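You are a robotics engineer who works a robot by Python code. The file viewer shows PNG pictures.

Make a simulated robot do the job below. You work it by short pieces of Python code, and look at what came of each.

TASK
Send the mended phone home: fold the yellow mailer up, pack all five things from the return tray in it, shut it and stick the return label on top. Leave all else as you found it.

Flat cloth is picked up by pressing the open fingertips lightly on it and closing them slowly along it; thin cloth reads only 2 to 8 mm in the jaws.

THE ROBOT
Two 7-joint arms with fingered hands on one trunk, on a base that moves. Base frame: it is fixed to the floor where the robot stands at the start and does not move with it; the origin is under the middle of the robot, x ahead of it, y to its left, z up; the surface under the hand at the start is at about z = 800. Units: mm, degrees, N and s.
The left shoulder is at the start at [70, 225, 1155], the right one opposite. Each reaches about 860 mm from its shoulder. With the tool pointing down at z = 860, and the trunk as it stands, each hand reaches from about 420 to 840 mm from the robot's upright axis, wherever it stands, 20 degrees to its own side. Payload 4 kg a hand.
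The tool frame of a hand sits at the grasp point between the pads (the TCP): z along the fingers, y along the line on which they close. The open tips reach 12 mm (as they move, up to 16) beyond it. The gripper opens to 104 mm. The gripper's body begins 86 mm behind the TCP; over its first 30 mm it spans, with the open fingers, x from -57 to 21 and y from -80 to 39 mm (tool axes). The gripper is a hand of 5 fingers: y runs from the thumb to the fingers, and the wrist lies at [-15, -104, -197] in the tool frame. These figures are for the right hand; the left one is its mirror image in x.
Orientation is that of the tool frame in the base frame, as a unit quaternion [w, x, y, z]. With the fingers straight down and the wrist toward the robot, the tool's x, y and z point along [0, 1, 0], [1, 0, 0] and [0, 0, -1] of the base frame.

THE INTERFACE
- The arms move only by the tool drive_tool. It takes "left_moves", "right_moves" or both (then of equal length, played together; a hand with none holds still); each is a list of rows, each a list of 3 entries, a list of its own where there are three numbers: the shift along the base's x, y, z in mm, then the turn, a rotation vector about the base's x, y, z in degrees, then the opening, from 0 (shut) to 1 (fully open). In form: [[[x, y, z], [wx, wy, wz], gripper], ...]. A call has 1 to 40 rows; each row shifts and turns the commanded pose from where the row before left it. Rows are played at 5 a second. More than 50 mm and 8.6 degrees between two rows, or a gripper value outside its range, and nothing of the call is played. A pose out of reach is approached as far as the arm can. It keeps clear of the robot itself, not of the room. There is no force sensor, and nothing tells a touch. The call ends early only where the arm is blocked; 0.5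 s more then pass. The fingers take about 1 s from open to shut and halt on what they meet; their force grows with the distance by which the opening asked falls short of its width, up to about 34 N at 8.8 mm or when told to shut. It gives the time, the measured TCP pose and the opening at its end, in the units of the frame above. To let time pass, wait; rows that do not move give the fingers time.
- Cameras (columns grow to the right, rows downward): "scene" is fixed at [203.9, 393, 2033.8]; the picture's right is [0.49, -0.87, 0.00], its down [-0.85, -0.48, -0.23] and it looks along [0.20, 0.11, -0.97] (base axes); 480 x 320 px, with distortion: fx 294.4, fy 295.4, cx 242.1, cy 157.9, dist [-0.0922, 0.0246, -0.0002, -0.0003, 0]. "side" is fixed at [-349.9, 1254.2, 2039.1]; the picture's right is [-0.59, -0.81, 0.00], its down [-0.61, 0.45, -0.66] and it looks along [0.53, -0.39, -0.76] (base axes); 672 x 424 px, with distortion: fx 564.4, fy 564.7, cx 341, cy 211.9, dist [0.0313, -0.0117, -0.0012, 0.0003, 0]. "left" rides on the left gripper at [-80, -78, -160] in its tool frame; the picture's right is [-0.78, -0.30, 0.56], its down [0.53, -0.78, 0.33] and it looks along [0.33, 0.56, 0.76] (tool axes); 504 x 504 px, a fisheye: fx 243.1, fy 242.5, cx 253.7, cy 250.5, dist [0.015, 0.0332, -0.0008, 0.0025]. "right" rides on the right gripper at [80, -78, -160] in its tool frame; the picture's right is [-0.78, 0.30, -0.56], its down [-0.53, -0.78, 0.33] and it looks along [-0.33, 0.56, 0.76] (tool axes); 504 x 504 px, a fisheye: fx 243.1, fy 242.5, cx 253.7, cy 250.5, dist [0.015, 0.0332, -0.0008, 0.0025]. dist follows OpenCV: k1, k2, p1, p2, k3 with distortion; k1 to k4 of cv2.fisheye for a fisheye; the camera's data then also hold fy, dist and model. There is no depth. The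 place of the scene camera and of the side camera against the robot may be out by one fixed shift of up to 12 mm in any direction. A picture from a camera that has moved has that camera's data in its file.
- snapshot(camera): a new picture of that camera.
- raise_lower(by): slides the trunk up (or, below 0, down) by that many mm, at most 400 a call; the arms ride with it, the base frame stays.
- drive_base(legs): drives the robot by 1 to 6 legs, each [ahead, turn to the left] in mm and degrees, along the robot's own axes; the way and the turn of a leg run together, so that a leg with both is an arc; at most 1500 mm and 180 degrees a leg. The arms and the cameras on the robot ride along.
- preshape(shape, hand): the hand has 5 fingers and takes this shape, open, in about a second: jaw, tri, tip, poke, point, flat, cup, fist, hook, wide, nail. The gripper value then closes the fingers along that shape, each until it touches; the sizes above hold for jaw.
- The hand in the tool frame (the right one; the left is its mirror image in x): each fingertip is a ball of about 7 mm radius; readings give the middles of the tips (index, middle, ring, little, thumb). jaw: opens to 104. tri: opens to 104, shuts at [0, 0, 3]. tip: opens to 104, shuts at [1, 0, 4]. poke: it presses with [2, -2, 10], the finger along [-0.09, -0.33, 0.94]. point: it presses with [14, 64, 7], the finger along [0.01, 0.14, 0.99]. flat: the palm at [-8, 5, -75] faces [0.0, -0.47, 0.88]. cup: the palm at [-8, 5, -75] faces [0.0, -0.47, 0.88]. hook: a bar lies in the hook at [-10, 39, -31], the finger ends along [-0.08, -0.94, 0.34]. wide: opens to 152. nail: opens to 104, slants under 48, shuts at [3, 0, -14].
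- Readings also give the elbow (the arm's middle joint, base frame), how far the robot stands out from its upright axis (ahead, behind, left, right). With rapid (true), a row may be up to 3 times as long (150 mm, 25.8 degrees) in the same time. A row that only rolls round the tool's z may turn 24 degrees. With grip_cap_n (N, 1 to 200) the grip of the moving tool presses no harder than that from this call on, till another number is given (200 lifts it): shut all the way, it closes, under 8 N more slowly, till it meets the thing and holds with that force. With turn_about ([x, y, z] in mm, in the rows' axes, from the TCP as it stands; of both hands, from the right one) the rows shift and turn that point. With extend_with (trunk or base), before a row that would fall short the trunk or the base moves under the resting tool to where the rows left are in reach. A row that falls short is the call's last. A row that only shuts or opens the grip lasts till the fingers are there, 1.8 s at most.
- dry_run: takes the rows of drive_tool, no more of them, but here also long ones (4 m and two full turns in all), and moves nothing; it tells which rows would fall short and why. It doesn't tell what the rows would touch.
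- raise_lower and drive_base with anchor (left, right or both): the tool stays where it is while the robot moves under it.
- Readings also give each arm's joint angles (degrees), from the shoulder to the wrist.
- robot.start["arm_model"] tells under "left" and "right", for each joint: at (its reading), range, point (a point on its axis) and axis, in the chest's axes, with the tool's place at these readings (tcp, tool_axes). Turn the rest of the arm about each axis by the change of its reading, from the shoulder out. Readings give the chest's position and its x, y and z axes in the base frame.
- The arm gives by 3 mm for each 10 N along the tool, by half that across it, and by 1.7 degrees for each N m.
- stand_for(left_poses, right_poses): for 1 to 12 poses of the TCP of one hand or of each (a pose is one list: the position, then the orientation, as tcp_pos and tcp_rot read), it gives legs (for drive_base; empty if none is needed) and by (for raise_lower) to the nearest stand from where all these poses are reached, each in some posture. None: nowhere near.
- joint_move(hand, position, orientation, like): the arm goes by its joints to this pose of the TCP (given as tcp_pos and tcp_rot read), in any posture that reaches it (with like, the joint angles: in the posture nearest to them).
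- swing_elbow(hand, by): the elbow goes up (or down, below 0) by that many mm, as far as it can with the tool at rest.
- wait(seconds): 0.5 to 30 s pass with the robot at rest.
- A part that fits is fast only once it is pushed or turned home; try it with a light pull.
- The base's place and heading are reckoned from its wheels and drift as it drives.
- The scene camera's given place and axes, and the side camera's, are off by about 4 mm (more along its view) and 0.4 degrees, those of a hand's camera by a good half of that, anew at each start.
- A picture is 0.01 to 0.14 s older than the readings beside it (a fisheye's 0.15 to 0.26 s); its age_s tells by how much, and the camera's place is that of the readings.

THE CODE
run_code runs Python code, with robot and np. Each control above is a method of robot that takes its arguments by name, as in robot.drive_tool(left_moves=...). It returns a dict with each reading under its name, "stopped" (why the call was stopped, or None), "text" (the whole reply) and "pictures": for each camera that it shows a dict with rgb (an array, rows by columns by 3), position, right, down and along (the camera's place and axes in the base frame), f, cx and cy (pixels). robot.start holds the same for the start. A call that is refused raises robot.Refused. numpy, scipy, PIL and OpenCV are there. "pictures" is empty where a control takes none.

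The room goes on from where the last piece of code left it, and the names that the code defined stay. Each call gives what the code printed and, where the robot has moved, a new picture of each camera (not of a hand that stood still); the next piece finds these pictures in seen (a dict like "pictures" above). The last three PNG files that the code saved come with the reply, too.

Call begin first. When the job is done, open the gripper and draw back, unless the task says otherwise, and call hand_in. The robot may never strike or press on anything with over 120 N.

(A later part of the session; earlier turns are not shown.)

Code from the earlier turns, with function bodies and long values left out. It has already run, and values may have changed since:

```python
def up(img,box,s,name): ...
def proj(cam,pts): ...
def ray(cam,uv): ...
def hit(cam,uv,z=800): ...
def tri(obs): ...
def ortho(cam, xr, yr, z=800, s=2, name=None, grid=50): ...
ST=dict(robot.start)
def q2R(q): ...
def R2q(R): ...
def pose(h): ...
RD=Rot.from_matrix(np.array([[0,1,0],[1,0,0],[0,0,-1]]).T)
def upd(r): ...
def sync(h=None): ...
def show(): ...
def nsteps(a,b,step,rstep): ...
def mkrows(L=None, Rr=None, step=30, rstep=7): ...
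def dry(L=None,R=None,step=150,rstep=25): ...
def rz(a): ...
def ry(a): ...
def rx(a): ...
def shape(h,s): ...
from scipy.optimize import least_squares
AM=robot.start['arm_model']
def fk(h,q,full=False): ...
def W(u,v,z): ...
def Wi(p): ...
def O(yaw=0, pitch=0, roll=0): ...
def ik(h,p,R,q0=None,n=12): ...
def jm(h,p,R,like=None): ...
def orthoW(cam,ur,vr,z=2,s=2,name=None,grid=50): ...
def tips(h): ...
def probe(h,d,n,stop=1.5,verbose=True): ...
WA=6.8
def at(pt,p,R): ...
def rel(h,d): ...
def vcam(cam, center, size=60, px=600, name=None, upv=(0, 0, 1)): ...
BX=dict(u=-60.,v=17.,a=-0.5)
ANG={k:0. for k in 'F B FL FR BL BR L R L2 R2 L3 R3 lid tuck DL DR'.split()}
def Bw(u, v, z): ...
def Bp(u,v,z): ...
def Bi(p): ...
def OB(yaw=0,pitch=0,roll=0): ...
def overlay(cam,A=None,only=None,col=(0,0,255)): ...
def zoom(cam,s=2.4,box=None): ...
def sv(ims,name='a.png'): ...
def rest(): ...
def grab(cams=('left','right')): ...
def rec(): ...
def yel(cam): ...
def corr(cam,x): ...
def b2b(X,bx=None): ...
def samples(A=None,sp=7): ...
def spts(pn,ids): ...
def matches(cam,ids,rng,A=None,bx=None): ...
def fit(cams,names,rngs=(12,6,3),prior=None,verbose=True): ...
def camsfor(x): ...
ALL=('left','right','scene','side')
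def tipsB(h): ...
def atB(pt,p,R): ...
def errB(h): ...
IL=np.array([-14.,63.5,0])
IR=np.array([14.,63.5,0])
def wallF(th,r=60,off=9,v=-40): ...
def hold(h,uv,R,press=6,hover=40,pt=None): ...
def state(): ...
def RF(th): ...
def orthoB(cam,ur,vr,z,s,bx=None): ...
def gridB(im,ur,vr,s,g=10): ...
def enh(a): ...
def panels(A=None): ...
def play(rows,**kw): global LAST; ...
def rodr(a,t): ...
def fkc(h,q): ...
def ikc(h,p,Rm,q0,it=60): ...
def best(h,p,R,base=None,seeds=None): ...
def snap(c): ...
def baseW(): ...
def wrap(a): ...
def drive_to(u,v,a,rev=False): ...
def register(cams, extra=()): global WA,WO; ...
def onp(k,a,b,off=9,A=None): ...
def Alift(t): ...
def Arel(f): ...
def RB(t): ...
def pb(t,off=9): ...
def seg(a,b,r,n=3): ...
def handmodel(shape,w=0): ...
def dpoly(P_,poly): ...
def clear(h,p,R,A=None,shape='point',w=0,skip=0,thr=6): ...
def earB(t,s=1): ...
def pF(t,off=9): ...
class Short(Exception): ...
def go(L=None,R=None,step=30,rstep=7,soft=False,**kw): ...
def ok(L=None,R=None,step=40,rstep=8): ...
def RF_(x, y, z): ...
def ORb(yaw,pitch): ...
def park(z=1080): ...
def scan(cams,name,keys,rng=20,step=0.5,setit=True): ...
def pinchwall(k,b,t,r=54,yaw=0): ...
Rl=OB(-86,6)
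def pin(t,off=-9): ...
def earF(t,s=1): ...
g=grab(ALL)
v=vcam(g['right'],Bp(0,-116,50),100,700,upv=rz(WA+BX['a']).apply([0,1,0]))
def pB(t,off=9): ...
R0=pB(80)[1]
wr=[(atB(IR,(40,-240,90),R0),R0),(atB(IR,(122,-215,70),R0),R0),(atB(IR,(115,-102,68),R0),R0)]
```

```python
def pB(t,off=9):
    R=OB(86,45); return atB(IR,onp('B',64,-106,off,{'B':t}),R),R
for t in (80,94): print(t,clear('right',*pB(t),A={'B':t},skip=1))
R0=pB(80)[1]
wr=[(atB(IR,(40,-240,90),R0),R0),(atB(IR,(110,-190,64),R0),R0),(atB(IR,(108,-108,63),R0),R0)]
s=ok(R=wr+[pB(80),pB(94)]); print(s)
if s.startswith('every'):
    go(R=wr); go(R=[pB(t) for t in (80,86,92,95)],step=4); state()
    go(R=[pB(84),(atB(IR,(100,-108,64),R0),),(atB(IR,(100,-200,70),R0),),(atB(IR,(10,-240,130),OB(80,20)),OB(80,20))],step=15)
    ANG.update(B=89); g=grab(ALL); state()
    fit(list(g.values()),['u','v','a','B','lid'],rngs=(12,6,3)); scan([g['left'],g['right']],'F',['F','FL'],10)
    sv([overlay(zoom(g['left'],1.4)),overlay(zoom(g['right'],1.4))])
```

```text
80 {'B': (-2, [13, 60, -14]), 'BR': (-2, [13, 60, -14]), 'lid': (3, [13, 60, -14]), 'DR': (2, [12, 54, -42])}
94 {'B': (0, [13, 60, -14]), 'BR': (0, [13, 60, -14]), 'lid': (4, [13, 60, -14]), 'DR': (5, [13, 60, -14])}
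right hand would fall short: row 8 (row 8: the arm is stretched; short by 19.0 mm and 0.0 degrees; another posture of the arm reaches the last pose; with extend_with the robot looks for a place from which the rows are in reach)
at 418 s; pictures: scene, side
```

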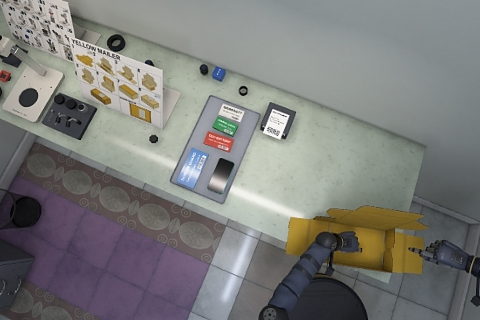

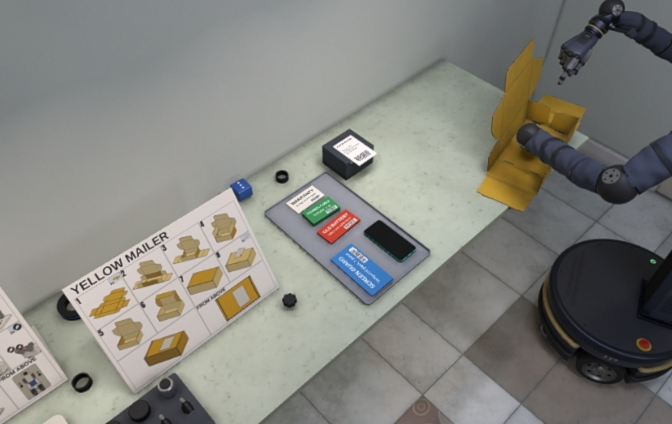

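```python
go(L=(rel('left',[0,0,30]),),R=(rel('right',[0,0,70]),))
upd(robot.raise_lower(by=-70,anchor='left')); sync()
Rl=OB(-86,6); hold('left',(-14,-12),Rl,8,25)
def pB(t,off=9):
    R=OB(96,40); return atB(IR,onp('B',66,-103,off,{'B':t}),R),R
R0=pB(80)[1]
wr=[(atB(IR,(40,-240,90),R0),R0),(atB(IR,(113,-190,66),R0),R0),(atB(IR,(110,-105,65),R0),R0)]
s=ok(R=wr+[pB(80),pB(94)]); print(s)
if s.startswith('every'):
    go(R=wr); go(R=[pB(t) for t in (80,86,92,95)],step=4); state()
    go(R=[pB(84),(atB(IR,(100,-108,66),R0),),(atB(IR,(100,-200,70),R0),),(atB(IR,(10,-240,130),OB(80,20)),OB(80,20))],step=15)
    ANG.update(B=89); g=grab(ALL); state()
    fit(list(g.values()),['u','v','a','B','lid'],rngs=(12,6,3)); scan([g['left'],g['right']],'F',['F','FL'],10)
    sv([overlay(zoom(g['left'],1.4)),overlay(zoom(g['right'],1.4))])
```

```text
every row is in reach
L [-0.8 -2.1  4.7] [-15.1 -14.    6.3] R [-1.  -0.4  0.3] [  81.9 -103.4   66.5]
L [-2.2 -1.8  5.9] [-16.3 -12.    6.9] R [-1.1  0.6 -0.9] [   8.  -240.4  129.8]
{'u': -85.4, 'v': -168.6, 'a': 12.5, 'B': 87.7, 'lid': 4.2} n [165, 224, 421, 296] med 0.59
F 90.0 per cam [(90.0, 0.07), (90.0, 0.02)]
at 432 s; pictures: scene, right, left, side, a.png
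```

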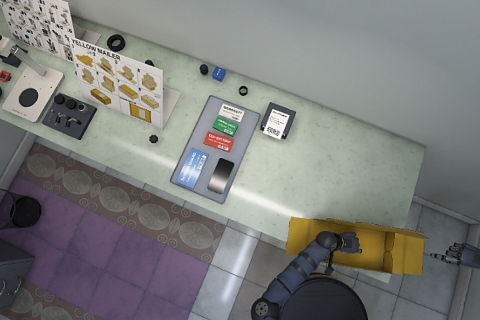

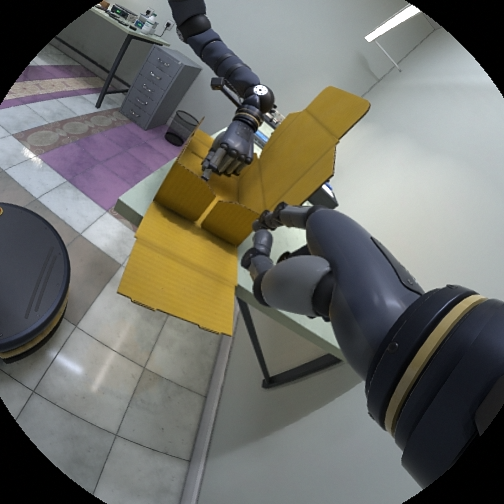

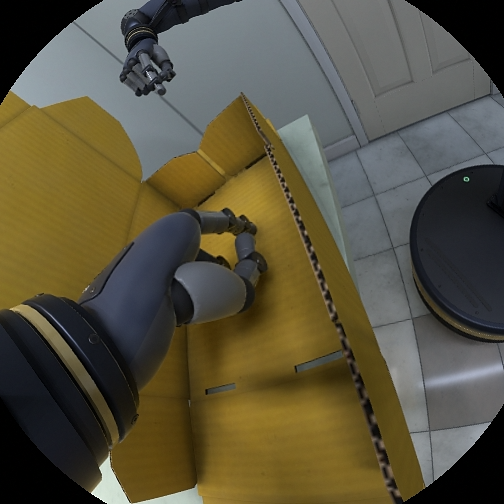

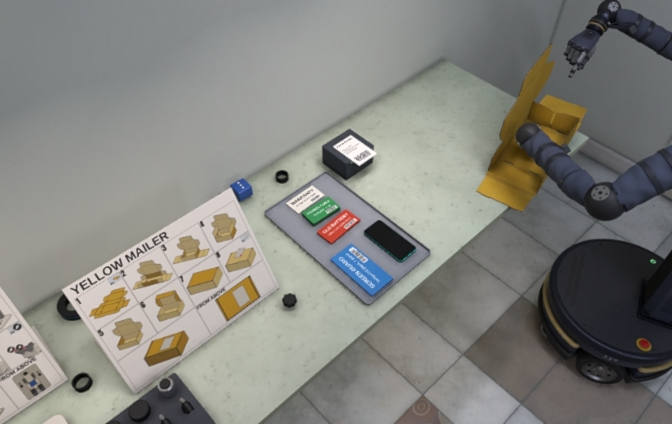

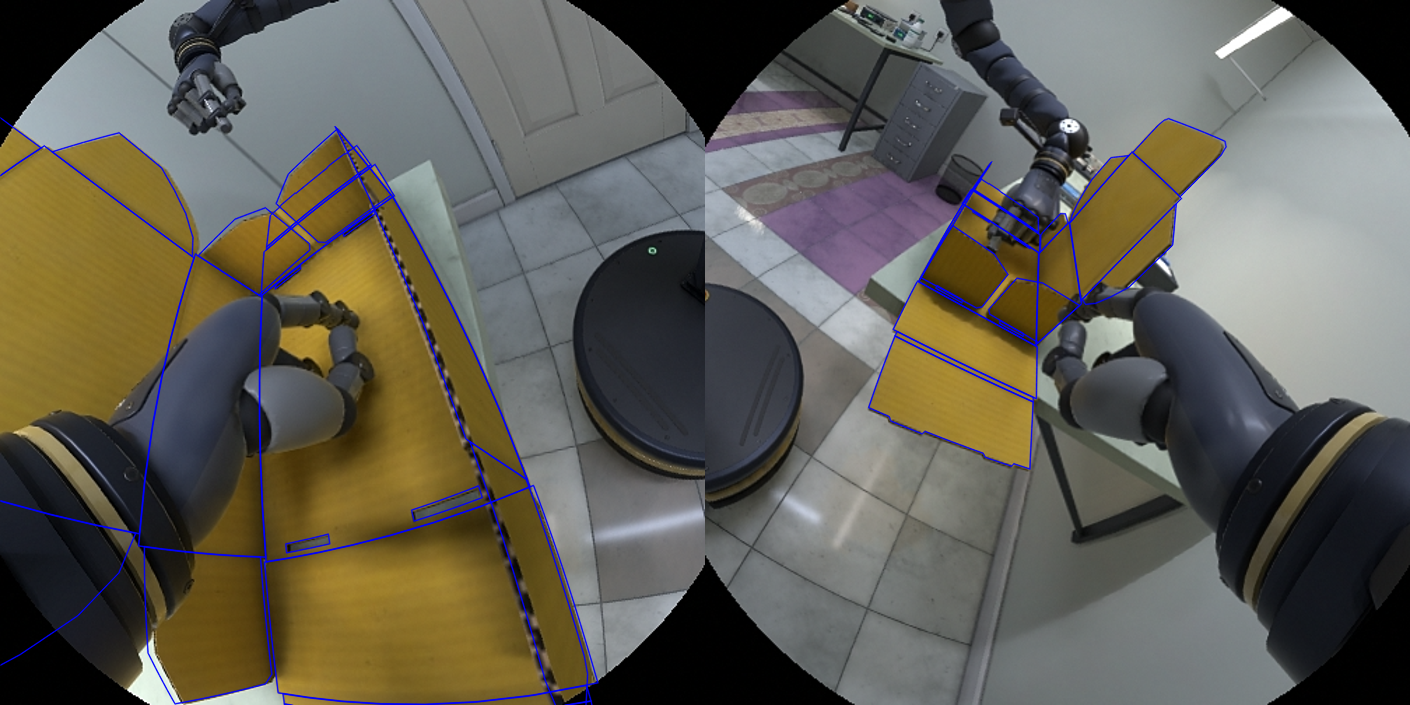

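```python
fit(list(g.values()),['B','lid','DR'],rngs=(6,3))
shape('right','jaw')
def gripD(t,extra=0):
    R=OB(-t+extra,0); return Bp(*onp('DR',37,108,0,{'DR':t})),R
p,R=gripD(ANG['DR'])
print(clear('right',p,R,None,'jaw',35))
wr=[(Bp(30,-200,200),OB(30,5),0.35),(p+[0,0,55],R),(p,R)]
s=ok(R=wr+[gripD(-25,6)]); print(s)
if s.startswith('every'):
    go(R=wr[:2]); go(R=wr[2],step=15)
    go(R=(None,None,0.0),grip_cap_n=30); go(R=(None,None,0.0))
    go(R=[gripD(0,2),gripD(-12,4),gripD(-24,6)],step=5,rstep=4)
    ANG.update(DR=-22); g=grab(ALL); fit(list(g.values()),['B','lid','DR'],rngs=(12,6,3))
    go(R=[gripD(-12,4)],step=5,rstep=4)
    go(R=(None,None,0.35),grip_cap_n=200); go(R=[(rel('right',[0,0,55]),),(Bp(-20,-220,200),OB(70,15))])
    ANG.update(DR=-10); g=grab(ALL); state(); fit(list(g.values()),['u','v','a','B','lid','DR'],rngs=(12,6,3))
    sv([overlay(zoom(g['left'],1.4)),overlay(zoom(g['right'],1.4))])
```

```text
{'B': 86.2, 'lid': 6.3, 'DR': 12.0} n [164, 226, 442, 294] med 0.58
{}
right hand would fall short: row 8, 9, 10, 11, 12, 13 (row 8: joint 5, 6, 7 at its end (1 is at the shoulder); short by 4.0 mm and 2.0 degrees; another posture of the arm reaches the last pose; with extend_with the robot looks for
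at 433 s; pictures: scene, left, side
```

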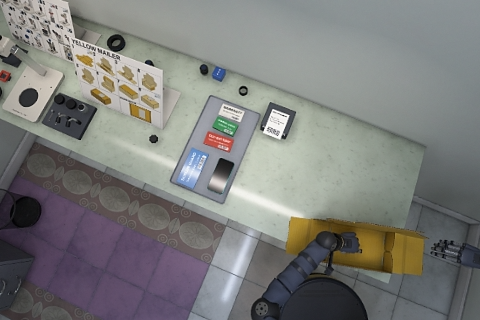

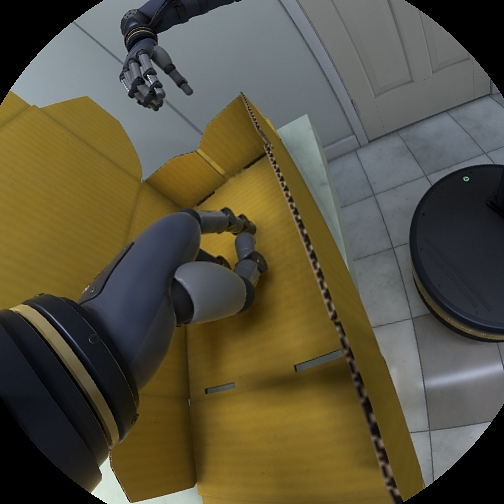

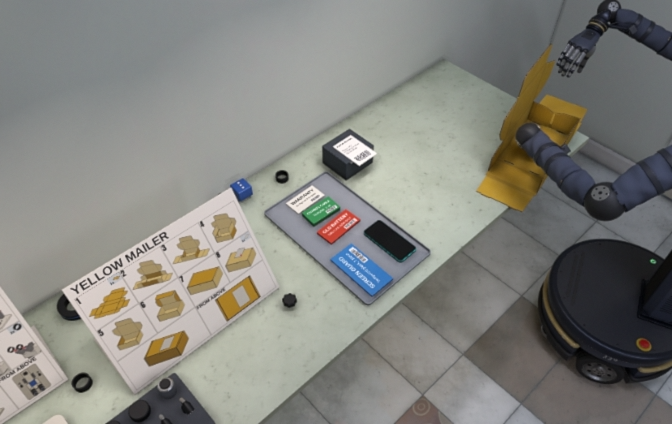

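```python
show()
u0,v0,a0=baseW()
KP=[gripD(12),gripD(-25,6),(Bp(-17,-270,-30),OB(85,55)),(Bp(-17,-150,110),OB(90,30)),(Bp(-17,-100,80),OB(90,15)),(Bp(-17,-117,25),OB(90,0))]
for zc in (1223,1300,1380):
  for s in (ST['right_joint angles'],[30,45,-60,100,20,-50,30]):
    print(zc,[(int(o[0]),o[1].round(0)[4:].tolist()) for o in [best('right',p,R,(u0,v0,a0,zc),[s])[0] for p,R in KP]])
```

```text
left [341.8 -25.  800. ] err [-1.9 -2.1  5.6] rot err 1.3 w 0.0 point J [ 46.  32. -67.  86.  92. -57. -61.] elb [  10.  185. 1024.]
right [ 477.2 -349.5  907.4] err [-1.2  0.3 -0.9] rot err 0.2 w 95.2 jaw J [  2.  41.  12. 101. -85.  86. 114.] elb [ 246. -637.  972.]
t 433.1 base [-51.5, -293.1, 29.1] chest [-52.5, -290.8, 1220.0]
1223 [(-228, [-164.0, 110.0, 172.0]), (0, [-164.0, 108.0, 172.0]), (30, [-32.0, 84.0, 56.0]), (35, [-64.0, 51.0, 109.0]), (33, [-94.0, 57.0, 135.0]), (30, [-111.0, 68.0, 141.0])]
1223 [(12, [40.0, -102.0, 90.0]), (28, [52.0, -75.0, 37.0]), (35, [2.0, 79.0, 39.0]), (35, [114.0, -53.0, -70.0]), (33, [93.0, -46.0, -45.0]), (36, [77.0, -53.0, -34.0])]
1300 [(-243, [-164.0, 94.0, 172.0]), (0, [-164.0, 94.0, 172.0]), (14, [-44.0, 101.0, 42.0]), (45, [-65.0, 52.0, 98.0]), (43, [-95.0, 53.0, 123.0]), (40, [-113.0, 61.0, 132.0])]
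1300 [(13, [19.0, -102.0, 77.0]), (32, [42.0, -69.0, 35.0]), (16, [-4.0, 98.0, 36.0]), (45, [-13.0, 32.0, 63.0]), (43, [94.0, -42.0, -56.0]), (47, [76.0, -46.0, -42.0])]
1380 [(-238, [-164.0, 79.0, 172.0]), (-2, [-164.0, 80.0, 169.0]), (-45, [-65.0, 96.0, 40.0]), (59, [-64.0, 54.0, 85.0]), (56, [-91.0, 48.0, 110.0]), (50, [-110.0, 52.0, 121.0])]
1380 [(22, [3.0, -93.0, 67.0]), (39, [34.0, -61.0, 32.0]), (-47, [8.0, 93.0, 29.0]), (51, [-9.0, 37.0, 52.0]), (56, [96.0, -42.0, -71.0]), (60, [79.0, -41.0, -55.0])]
at 433 s; pictures: none, as the robot has not moved
```

```python
def gripD(t,extra=0,ro=45,pit=0):
    R=rz(WA+BX['a']-t+extra)*ry(-pit)*rx(ro)*RD; return Bp(*onp('DR',44,102,0,{'DR':t})),R
for ro in (25,45,60):
  for pit in (0,15):
    print(ro,pit,[(int(o[0]),o[1].round(0)[4:].tolist()) for o in [best('right',p,R,None,[ST['right_joint angles']])[0] for p,R in (gripD(12,0,ro,pit),gripD(-25,6,ro,pit))]])
```

```text
25 0 [(-139, [-164.0, 99.0, 172.0]), (0, [-148.0, 111.0, 172.0])]
25 15 [(-101, [-164.0, 81.0, 172.0]), (0, [-133.0, 92.0, 172.0])]
45 0 [(-72, [-164.0, 97.0, 172.0]), (-7, [-139.0, 114.0, 172.0])]
45 15 [(-55, [-161.0, 81.0, 172.0]), (-21, [-75.0, 44.0, 172.0])]
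60 0 [(-113, [-159.0, 99.0, 172.0]), (11, [-23.0, 38.0, 161.0])]
60 15 [(-44, [-141.0, 80.0, 172.0]), (24, [-27.0, 39.0, 148.0])]
at 433 s; pictures: none, as the robot has not moved
```

```python
def jq(h,qq):
    p,R=fk(h,qq); jm(h,p,R,qq); return ST[h+'_joint angles']
Q=[[-5,62,-15,110,-75,55,100],[-5,72,-30,112,-55,10,85],[-5,72,-30,112,20,-8,15],[10,70,-45,112,30,-45,25]]
for qq in Q:
    p,R,pts=fk('right',qq,True); print(Bi(p),clear('right',p,R,None,'jaw',100,thr=60))
```

```text
[ -38.6 -255.2   42.6] {'R': (42, [6, 58, 3]), 'R2': (42, [6, 58, 3]), 'R3': (26, [0, -58, 2])}
[  29.3 -265.8   42.6] {'R': (51, [6, 58, 3]), 'R2': (50, [6, 58, 3]), 'R3': (28, [0, -58, 2])}
[  60.1 -305.8   34.4] {'R3': (40, [6, 58, 3])}
[  16.5 -362.3  -32.2] {'R3': (25, [6, 54, -35])}
at 433 s; pictures: none, as the robot has not moved
```

```python
def q_at(h,p,wrist,q0):
    f=lambda x: np.r_[fk(h,np.r_[x,wrist])[0]-p,0.3*(x-np.array(q0[:4]))]
    rng=np.array(AM[h]['range'])[:4]
    return np.r_[least_squares(f,np.clip(q0[:4],rng[:,0]+9,rng[:,1]-9),bounds=(rng[:,0]+8,rng[:,1]-8)).x,wrist]
pt=Bp(0,-400,190); q=ST['right_joint angles']; Q=[]
for wrist in ([-75,55,100],[-55,10,85],[20,-8,15],[30,-45,25]):
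    q=q_at('right',pt,wrist,q); Q.append(q); p,R,pts=fk('right',q,True); print(q.round(0),Bi(p),Wi(pts[3]),Wi(pts[5]))
```

```text
[-31.  31.  46. 121. -75.  55. 100.] [   1.3 -399.6  189.5] [-422.7 -738.8  175.2] [-127.3 -721.9  269.9]
[-45.  25.  34. 130. -55.  10.  85.] [   0.3 -400.1  190. ] [-496.3 -737.6  201.6] [-194.7 -664.   212.7]
[-46.  26.  32. 135.  20.  -8.  15.] [   0.1 -400.   190. ] [-497.5 -738.6  203.2] [-203.9 -639.9  227.4]
[-32.  31.  33. 136.  30. -45.  25.] [  25.2 -408.4  173.6] [-425.6 -740.3  177.1] [-156.  -627.8  282.8]
at 433 s; pictures: none, as the robot has not moved
```

```python
pt=Bp(70,-450,190); q=[0,60,-15,100]; Q=[]
for wrist in ([-75,55,100],[-55,10,85],[20,-8,15],[30,-45,25]):
    q=q_at('right',pt,wrist,q); Q.append(q); p,R,pts=fk('right',q,True); print(q.round(0),Bi(p),Wi(pts[3]),Wi(pts[5]))
go(R=(Bp(30,-350,180),))
for qq in Q: print(jq('right',qq))
show()
```

```text
[  5.  94. -13. 106. -75.  55. 100.] [  70.8 -449.7  189.5] [-231.1 -820.2  442.7] [  24.7 -649.7  398.2]
[  2. 115. -33. 117. -55.  10.  85.] [  70.7 -449.8  189.6] [-245.1 -797.1  552.3] [ -34.9 -662.   367.8]
[  1. 116. -34. 122.  20.  -8.  15.] [  70.1 -450.   190. ] [-244.7 -794.7  556.8] [ -58.3 -647.6  356.5]
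[  4. 103. -26. 128.  30. -45.  25.] [  69.7 -450.2  190.1] [-237.1 -816.9  484.3] [ -70.5 -588.6  355.4]
[4.5, 95.4, -12.7, 105.8, -73.7, 54.1, 99.4]
[2.8, 114.3, -33.3, 116.9, -59.1, 10.6, 88.2]
[1.4, 116.3, -35.1, 122.3, 18.3, -7.6, 16.2]
[4.4, 102.6, -26.6, 128.1, 29.0, -44.5, 25.7]
left [342.1 -24.9 799.3] err [-1.6 -2.   4.9] rot err 1.3 w 96.0 point J [ 46.  32. -67.  86.  92. -57. -61.] elb [  11.  179. 1027.]
right [ 576.1 -475.7  989.8] err [ 0.7 -0.5 -0.7] rot err 0.2 w 95.9 jaw J [  4. 103. -27. 128.  29. -44.  26.] elb [ 286. -730. 1283.]
t 444.0 base [-51.5, -293.1, 29.1] chest [-52.6, -290.7, 1222.7]
at 444 s; pictures: scene, right, side
```

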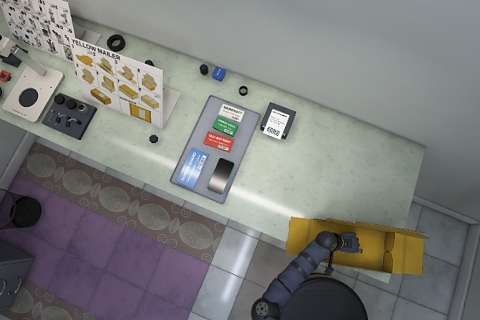

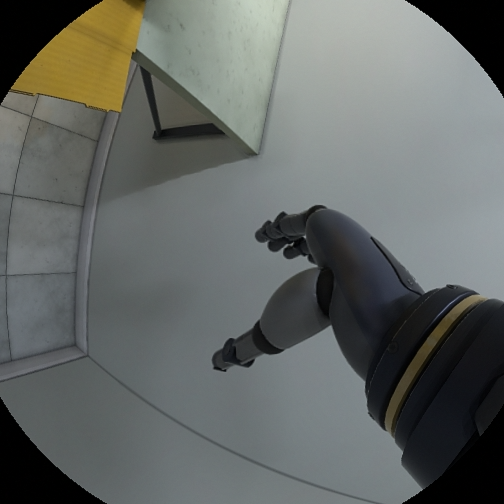

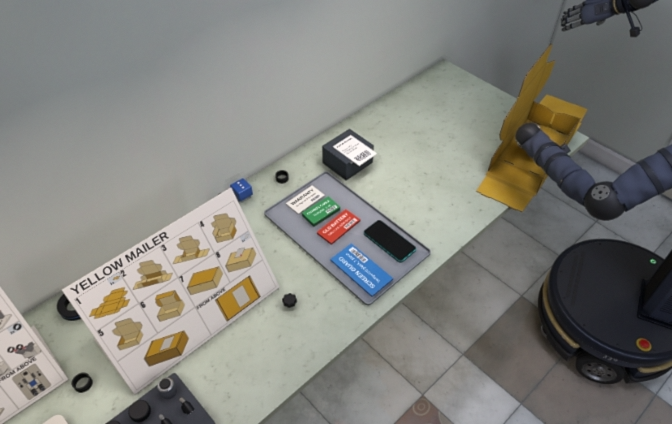

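```python
def gripD(t,extra=0,pit=8):
    R=OB(-t+extra,pit); return Bp(*onp('DR',37,108,0,{'DR':t})),R
p,R=gripD(ANG['DR'],4)
wr=[(Bp(70,-300,245),OB(30,8),0.35),(p+[0,0,52],R),(p,R)]
s=ok(R=wr+[gripD(-25,6)]); print(s)
if s.startswith('every'):
    go(R=wr[:2]); go(R=wr[2],step=15)
    go(R=(None,None,0.0),grip_cap_n=30); go(R=(None,None,0.0))
    go(R=[gripD(0,5),gripD(-12,6),gripD(-24,8)],step=5,rstep=4)
    ANG.update(DR=-22); g=grab(ALL); fit(list(g.values()),['B','lid','DR'],rngs=(12,6,3))
    go(R=[gripD(-12,6)],step=5,rstep=4)
    go(R=(None,None,0.35),grip_cap_n=200); go(R=[(rel('right',[0,0,55]),),(Bp(-10,-220,215),OB(70,10))])
    ANG.update(DR=-10); g=grab(ALL); state(); fit(list(g.values()),['u','v','a','B','lid','DR'],rngs=(12,6,3))
    sv([overlay(zoom(g['left'],1.4)),overlay(zoom(g['right'],1.4))])
```

```text
every row is in reach
{'B': 85.8, 'lid': 5.8, 'DR': -14.2} n [157, 129, 379, 304] med 0.71
L [-0.6 -1.2  5.6] [-11.7 -12.9   8.5] R [-0.6 -1.7 -0.8] [  -7.6 -195.7  214.1]
{'u': -85.5, 'v': -167.8, 'a': 13.0, 'B': 85.8, 'lid': 5.3, 'DR': -0.5} n [164, 291, 374, 297] med 0.62
at 462 s; pictures: scene, right, left, side, a.png
```

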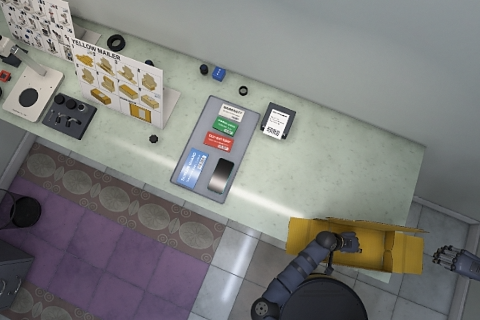

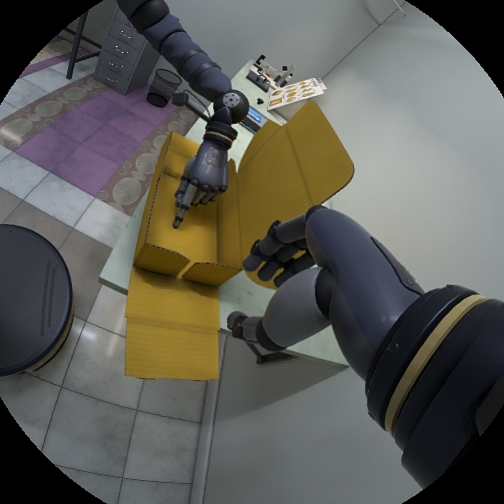

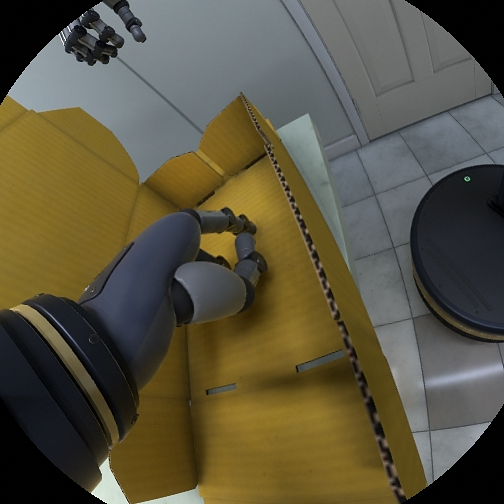

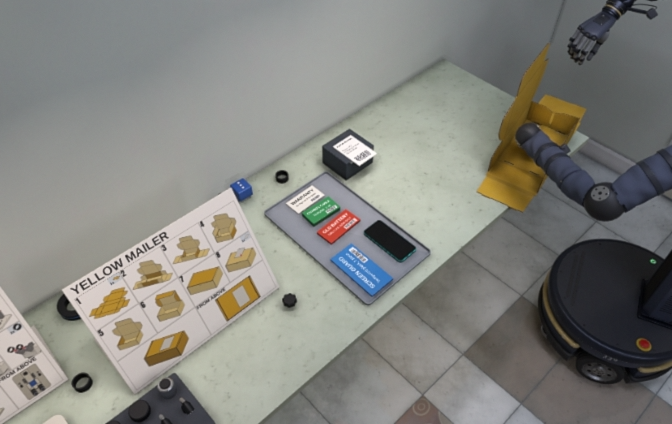

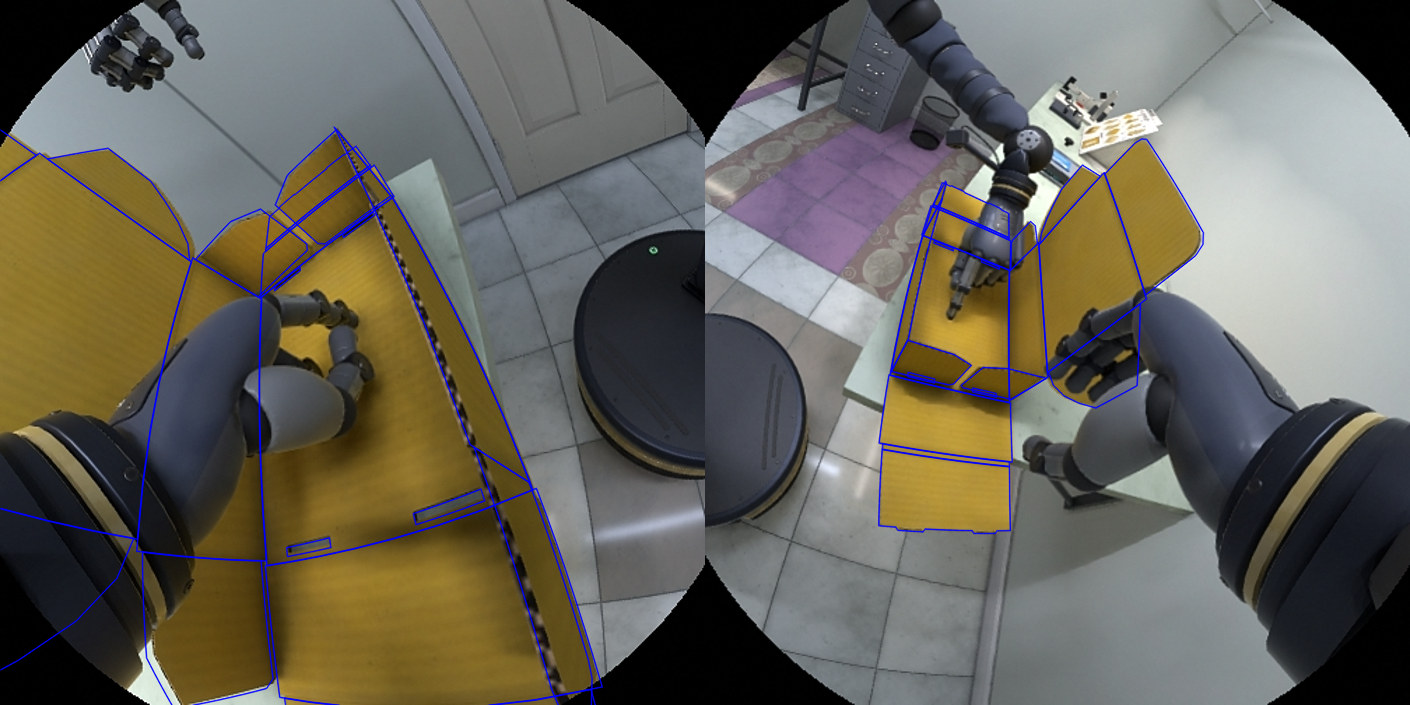

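```python
FT=np.array([0,31,4.])
def wingA(s,th,al):
    e='R' if s==1 else 'L'; r3=min(al/2,max(45,al-100)); return {e:th,e+'2':al-r3,e+'3':r3}
def wing(s,th,al,a,off,pit,u=-14):
    # s=+1 right wing/right hand, -1 left wing/left hand
    e='R' if s==1 else 'L'; A=wingA(s,th,al); R=OB(90*s,pit)
    return atB(FT,onp(e+'3',a,u,off,A),R),R
PL=[(0,0,60,16,55),(10,8,60,14,55),(20,16,60,12,52),(35,27,58,11,48),(50,30,58,10,44),(65,30,58,10,40),(78,30,58,10,36),(90,32,56,10,32),(90,45,54,10,28),(90,60,52,10,25),(90,75,50,10,22),(90,90,48,10,20)]
for x in PL:
    p,R=wing(1,*x); print(x,Bi(p+R.apply(FT)),Bi(p+R.apply([0,-31,2])),clear('right',p,R,wingA(1,x[0],x[1]),'jaw',46,thr=3))
p,R=wing(1,*PL[0])
wr=[(Bp(-14,-330,150),OB(90,30),0.45),(p+rz(WA+BX['a']).apply([0,-55,-5]),R),(p+[0,0,-8],R)]
print(ok(R=wr+[wing(1,*x) for x in PL]))
```

```text
(0, 0, 60, 16, 55) [ -14.  -264.5  -14.5] [ -14.  -301.7  -64.1] {'R3': (-7, [-28, 35, -12])}
(10, 8, 60, 14, 55) [ -14.  -264.5   21.9] [ -14.  -301.7  -27.7] {'R3': (-5, [-28, 35, -12])}
(20, 16, 60, 12, 52) [ -14.  -254.6   56.9] [ -14.  -294.4    9.3] {'R3': (-3, [-28, 35, -12])}
(35, 27, 58, 11, 48) [ -14.  -225.1   97.4] [ -14.  -268.1   52.6] {'R3': (1, [-11, 35, -8])}
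(50, 30, 58, 10, 44) [ -14.  -192.7  122.8] [ -14.  -238.7   81.2] {'R3': (1, [-11, 31, 4])}
(65, 30, 58, 10, 40) [ -14.  -158.8  137.7] [ -14.  -207.6   99.3] {'R3': (0, [-11, 31, 4])}
(78, 30, 58, 10, 36) [ -14.  -127.2  143. ] [ -14.  -178.5  108.2] {'R3': (0, [-11, 31, 4])}
(90, 32, 56, 10, 32) [-14.  -96.7 139.1] [ -14.  -150.3  107.9] {'R3': (0, [-11, 31, 4])}
(90, 45, 54, 10, 28) [-14.  -86.1 131.3] [ -14.  -141.8  104. ] {'R3': (0, [-11, 31, 4])}
(90, 60, 52, 10, 25) [-14.  -76.5 120.4] [ -14.  -133.5   96. ] {'R3': (1, [-11, 31, 4])}
(90, 75, 50, 10, 22) [-14.  -70.1 107.9] [ -14.  -128.4   86.5] {'R': (0, [0, -31, 2]), 'R2': (0, [0, -31, 2]), 'R3': (1, [-11, 31, 4])}
(90, 90, 48, 10, 20) [-14.  -67.3  94.7] [ -14.  -126.2   75.4] {'FR': (2, [0, -31, 2]), 'R': (-4, [0, -31, 2]), 'R2': (-2, [0, -31, 2]), 'R3': (1, [-11, 31, 4])}
every row is in reach
at 462 s; pictures: scene, side
```

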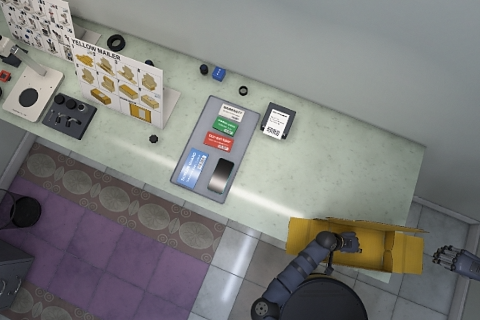

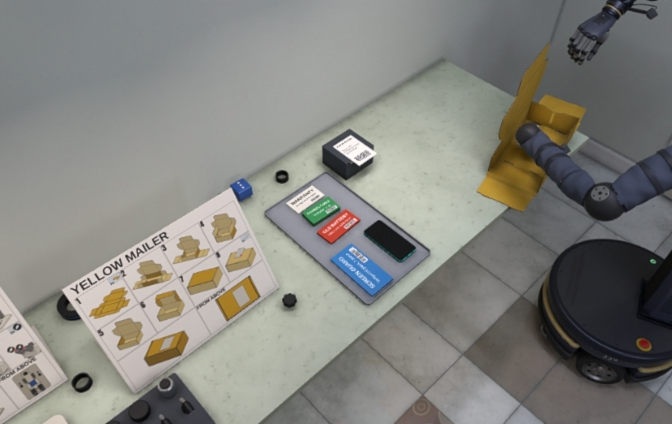

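```python
FT=np.array([0,35,4.])
p,R=wing(1,*PL[0]); dB=lambda d: rz(WA+BX['a']).apply(d)
wr=[(Bp(-14,-335,150),OB(90,30),0.52),(p+dB([0,-60,-14]),R),(p+[0,0,-14],R)]
go(R=wr)
go(R=[wing(1,*x) for x in PL[:6]],step=12,rstep=4)
ANG.update(wingA(1,65,30)); g=grab(ALL); state(); print(ST['right_joint angles'])
fit(list(g.values()),['u','v','a','R','R2','R3'],rngs=(12,6,3))
sv([overlay(zoom(g['left'],1.4)),overlay(zoom(g['right'],1.4))])
```

```text
L [ 1.  -1.8  4.1] [-11.6 -14.6   6. ] R [-2.2 -0.9  2.5] [ -22.7 -160.6  139.8]
[8.0, 57.4, -22.9, 102.0, 133.1, -58.0, -87.6]
{'u': -85.7, 'v': -167.4, 'a': 12.9, 'R': 67.7, 'R2': 58.9, 'R3': -38.5} n [155, 167, 371, 261] med 0.59
at 472 s; pictures: scene, right, side, a.png
```

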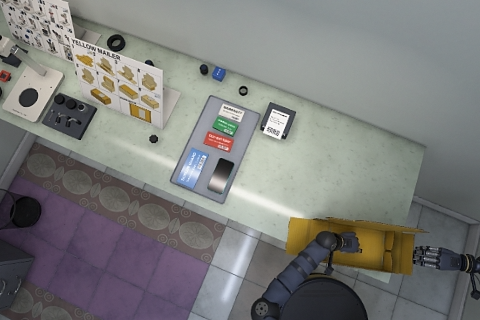

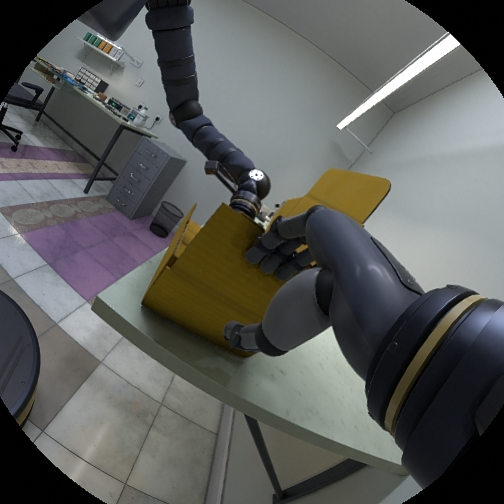

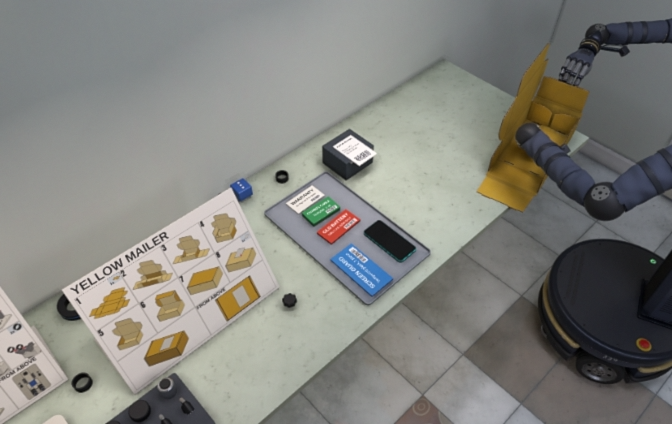

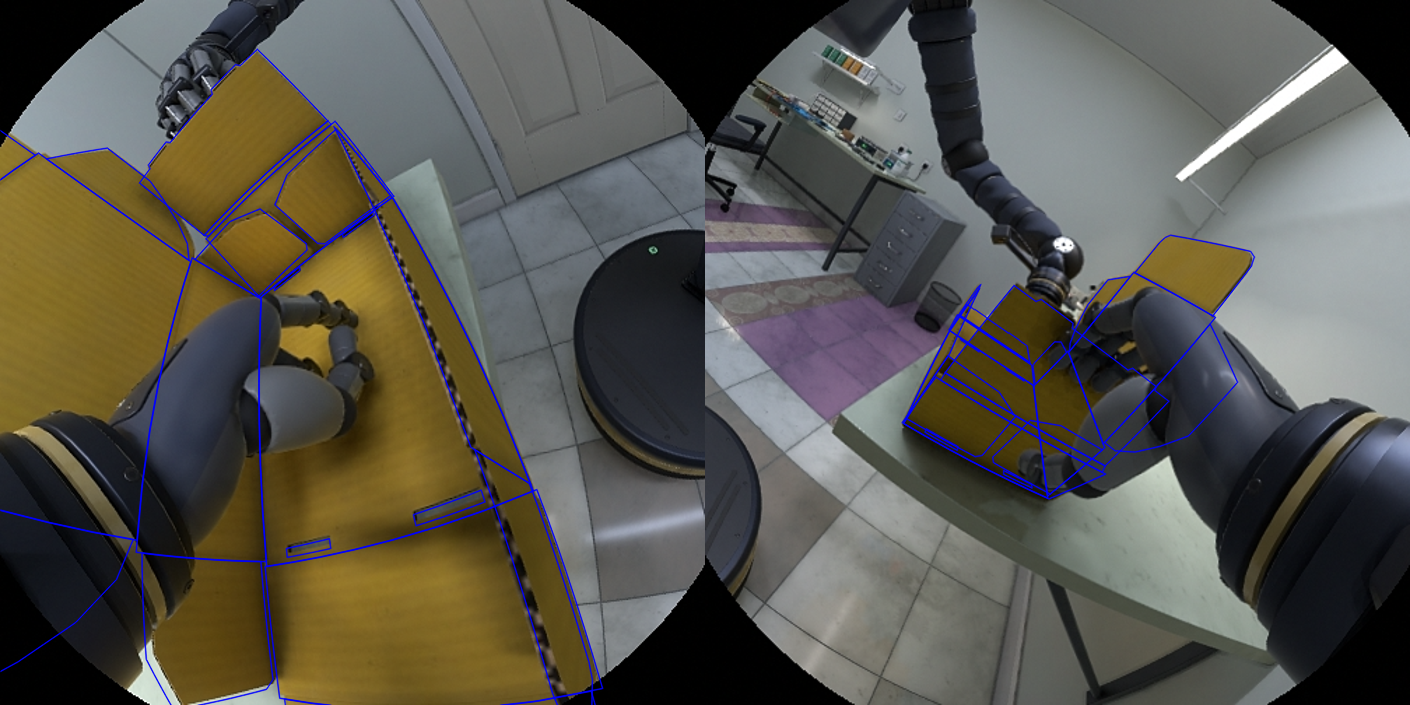

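```python
go(R=[wing(1,*x) for x in PL[6:]],step=8,rstep=3)
ANG.update(wingA(1,89,88)); g=grab(ALL); state(); print(ST['right_joint angles'],tipsB('right'))
fit(list(g.values()),['u','v','a','R'],rngs=(12,6,3)); scan([g['left'],g['right']],'R3',['R3'],25)
sv([overlay(zoom(g['left'],2.8,(60,20,310,270))),overlay(zoom(g['right'],2.8,(100,150,350,400)))])
sv([zoom(g['left'],2.8,(60,20,310,270))['rgb'],zoom(g['right'],2.8,(100,150,350,400))['rgb']],'b.png')
```

```text
L [ 0.6 -2.3  4.4] [-11.7 -15.5   6.3] R [-1.3 -0.5  2.6] [-21.7 -68.7  97.2]
[29.5, 51.0, -46.4, 109.6, 96.6, -49.6, -52.0] [[ -21.7  -68.7   97.2]
 [  -4.4  -68.    98.1]
 [  11.8  -69.8  101. ]
 [  28.3  -71.9  113.8]
 [ -15.1 -134.    74.2]]
{'u': -85.7, 'v': -169.0, 'a': 12.9, 'R': 91.9} n [169, 198, 455, 328] med 0.70
R3 48.5 per cam [(47.5, 0.05), (38.0, 0.03)]
at 476 s; pictures: scene, right, side, a.png, b.png
```

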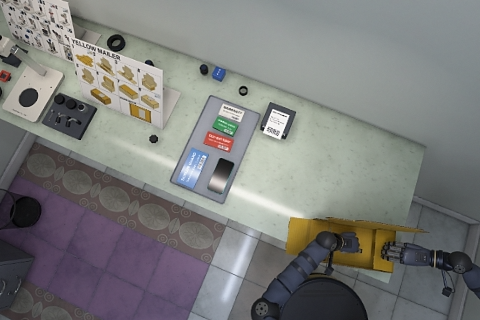

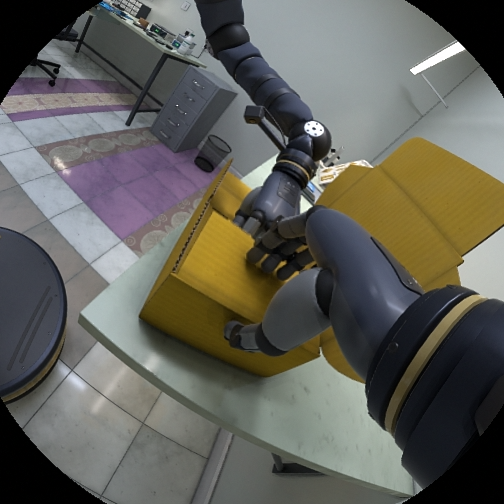

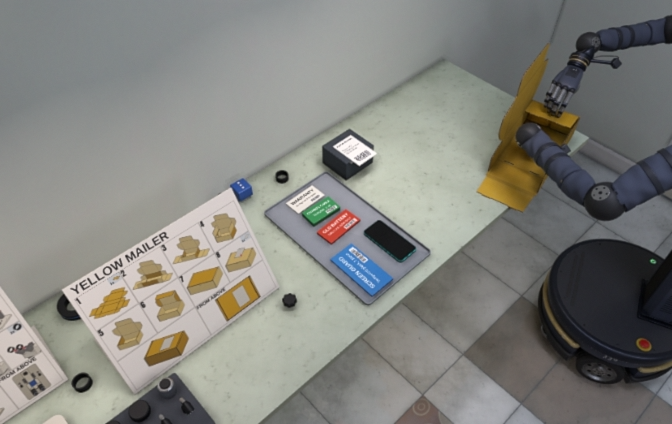

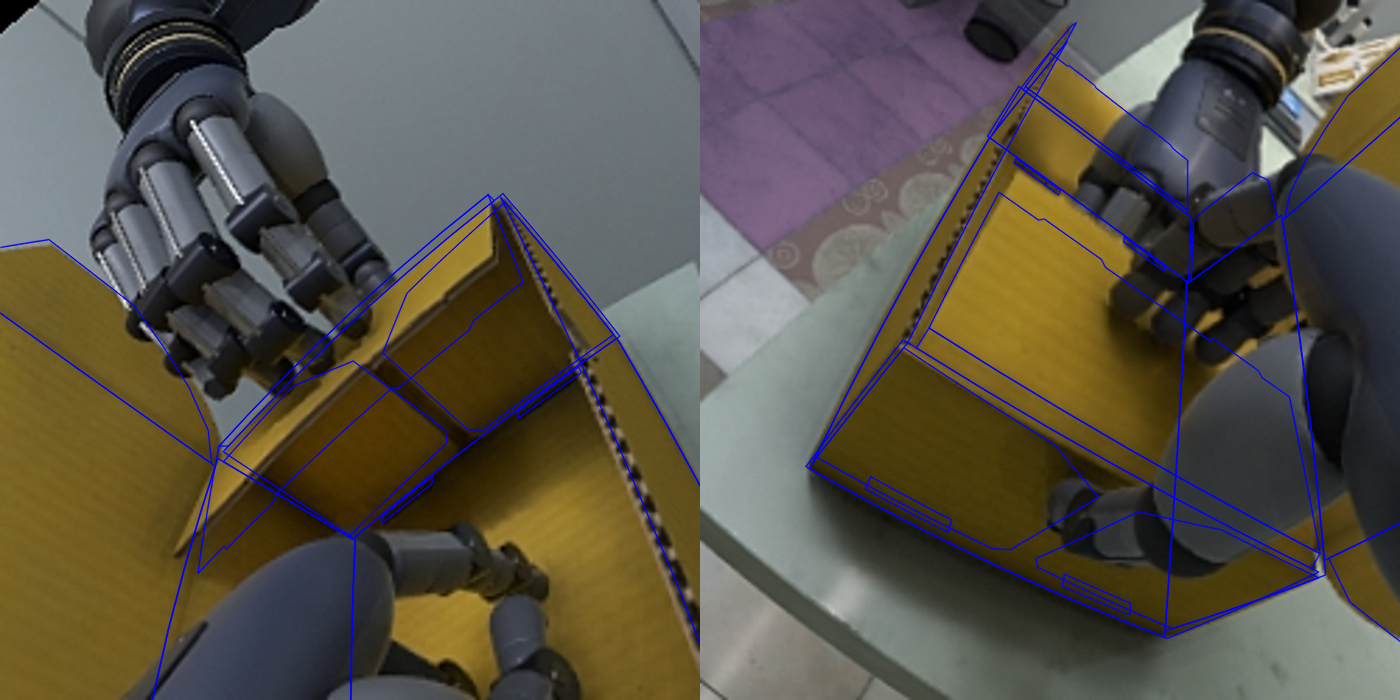

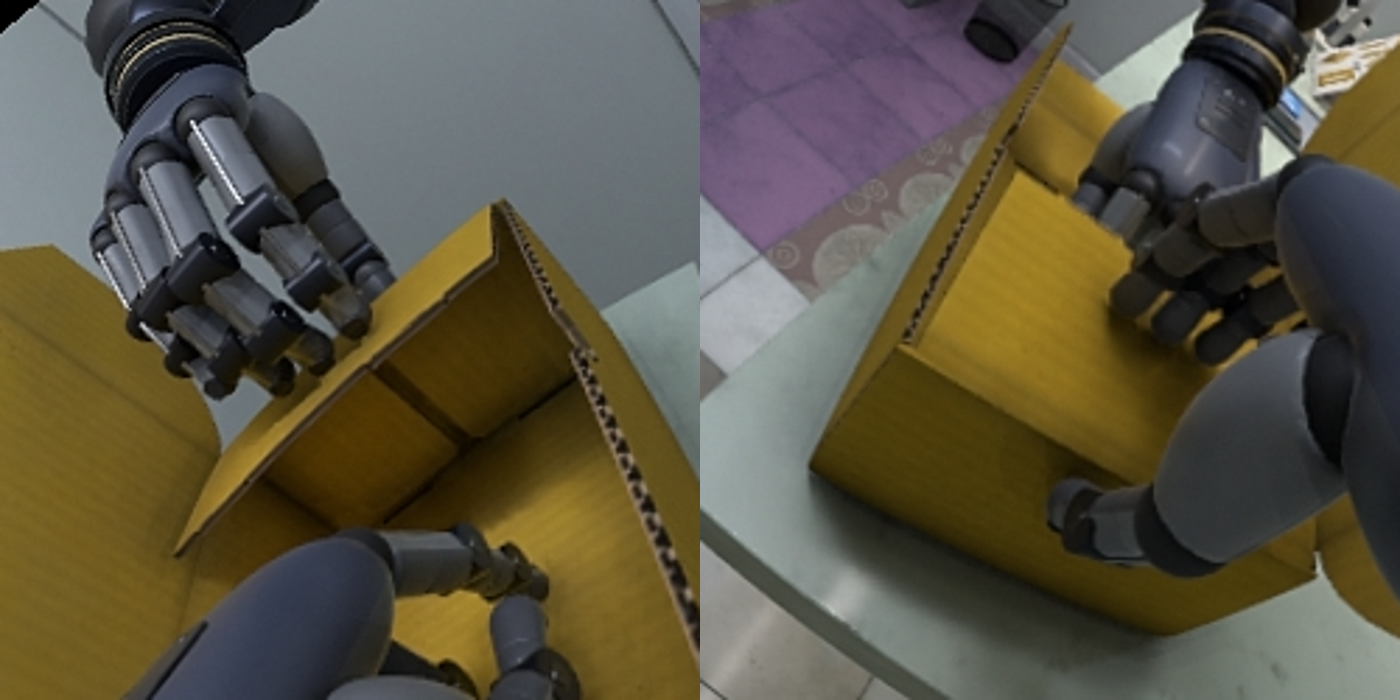

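```python
def prop(s,zt,pit,w,vt=130,u=-14):
    R=OB(90*s,pit); return atB(np.array([0,-(8+w/2),2.]),(u,-s*vt,zt),R),R,w/104.
PS=[(70,18,54),(62,15,54),(50,9,52),(38,3,48),(30,0,38)]
go(R=[prop(1,*x) for x in PS],step=4,rstep=2)
g=grab(ALL); state(); print(tipsB('right'),ST['right_width'])
ANG.update(R=90,R2=100,R3=52)
fit(list(g.values()),['u','v','a'],rngs=(6,3))
sv([overlay(zoom(g['left'],2.8,(60,20,310,270)),only=['R','R2','R3','floor']),overlay(zoom(g['right'],2.8,(60,150,310,400)),only=['R','R2','R3','floor'])])
```

```text
L [ 0.9 -2.1  4.1] [-10.9 -13.4   6. ] R [-1.1 -0.5  2.9] [-20.6 -78.8  30.7]
[[ -20.6  -78.8   30.7]
 [  -3.9  -77.1   31. ]
 [  12.3  -80.3   35. ]
 [  28.   -80.    47.2]
 [ -16.  -126.9   33.9]] 36.2
{'u': -85.8, 'v': -168.2, 'a': 12.9} n [166, 152, 439, 321] med 0.58
at 480 s; pictures: scene, right, side, a.png
```

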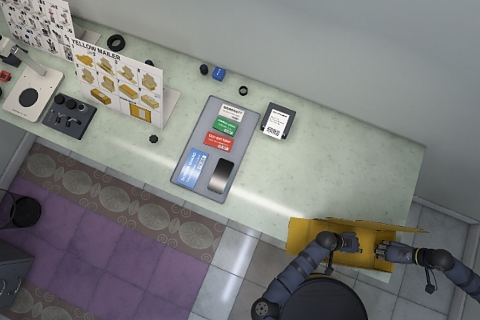

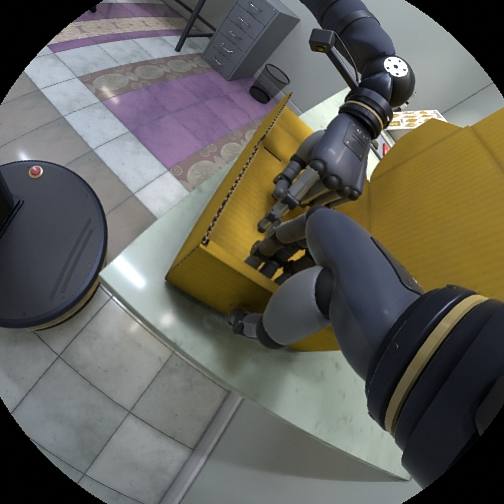

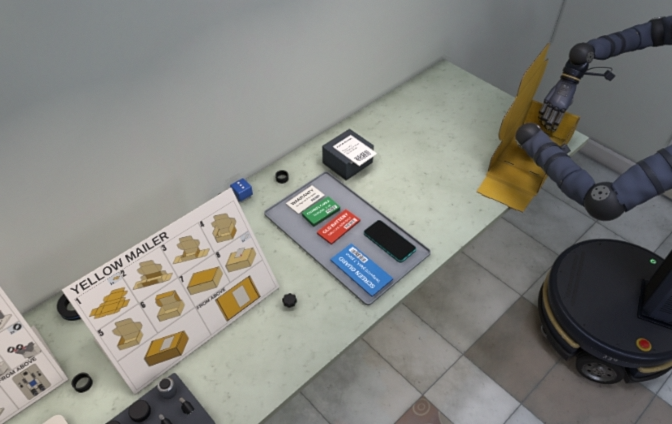

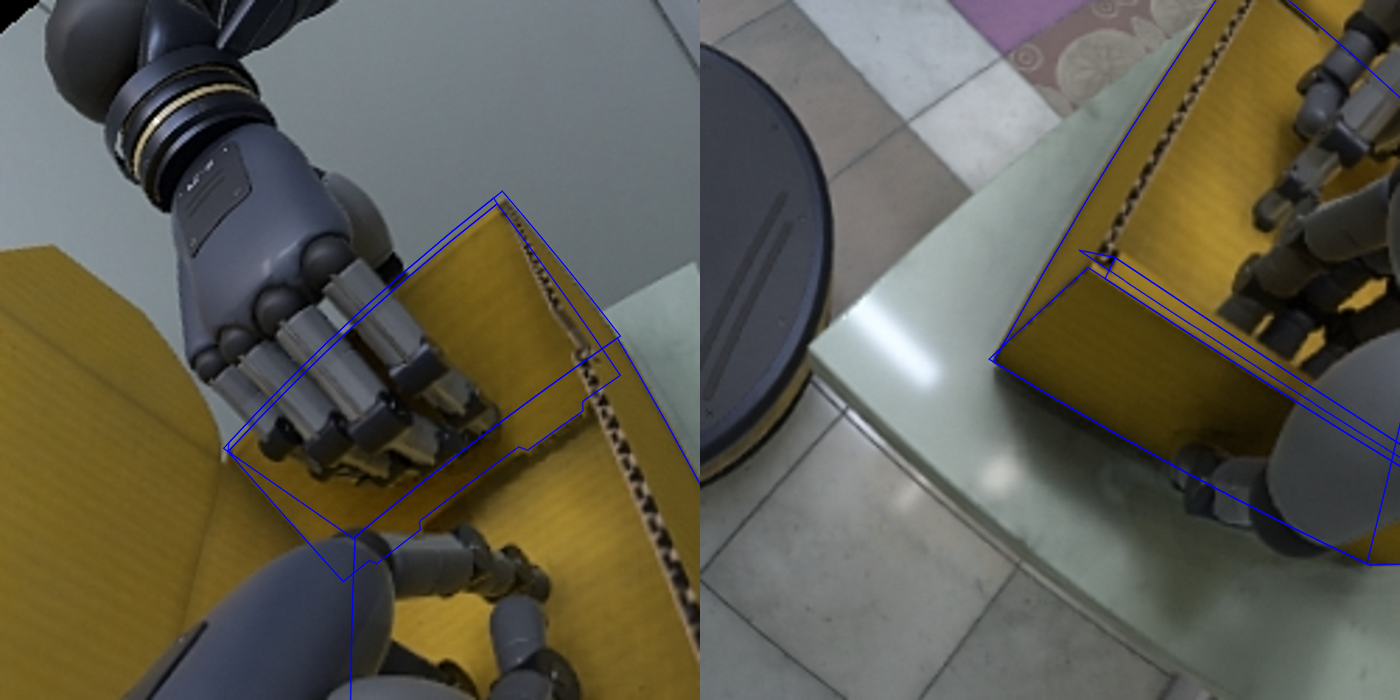

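```python
ims=[]
def lk(): 
    rest(); ims.append(zoom(snap('left'),3.5,(110,100,290,250))['rgb']); print(ST['right_width'],errB('right'),tipsB('right')[[0,1,2,4],1:].ravel())
go(R=[prop(1,24,0,26,131)],step=3); lk()
go(R=[prop(1,21,0,15,131)],step=3); lk()
go(R=[(Bp(-14,-117,23),None,0.0)],step=3); go(R=(None,None,0.0)); lk()
state()
sv(ims[1:])
```

```text
26.6 [-0.8 -1.2  5. ] [ -92.6   27.5  -90.8   28.2  -91.9   31.  -129.9   29.2]
14.8 [-0.4 -0.9  4.4] [-104.3   24.6 -104.2   25.5 -103.2   28.  -124.5   25.6]
10.8 [-0.9  1.3  4.4] [-104.5   24.4 -104.4   25.1 -103.1   28.2 -123.4   26.2]
L [-0.4 -1.2  4.3] [-12.  -13.2   6.4] R [-0.9  1.3  4.4] [ -20.7 -104.5   24.4]
at 485 s; pictures: scene, right, side, a.png
```

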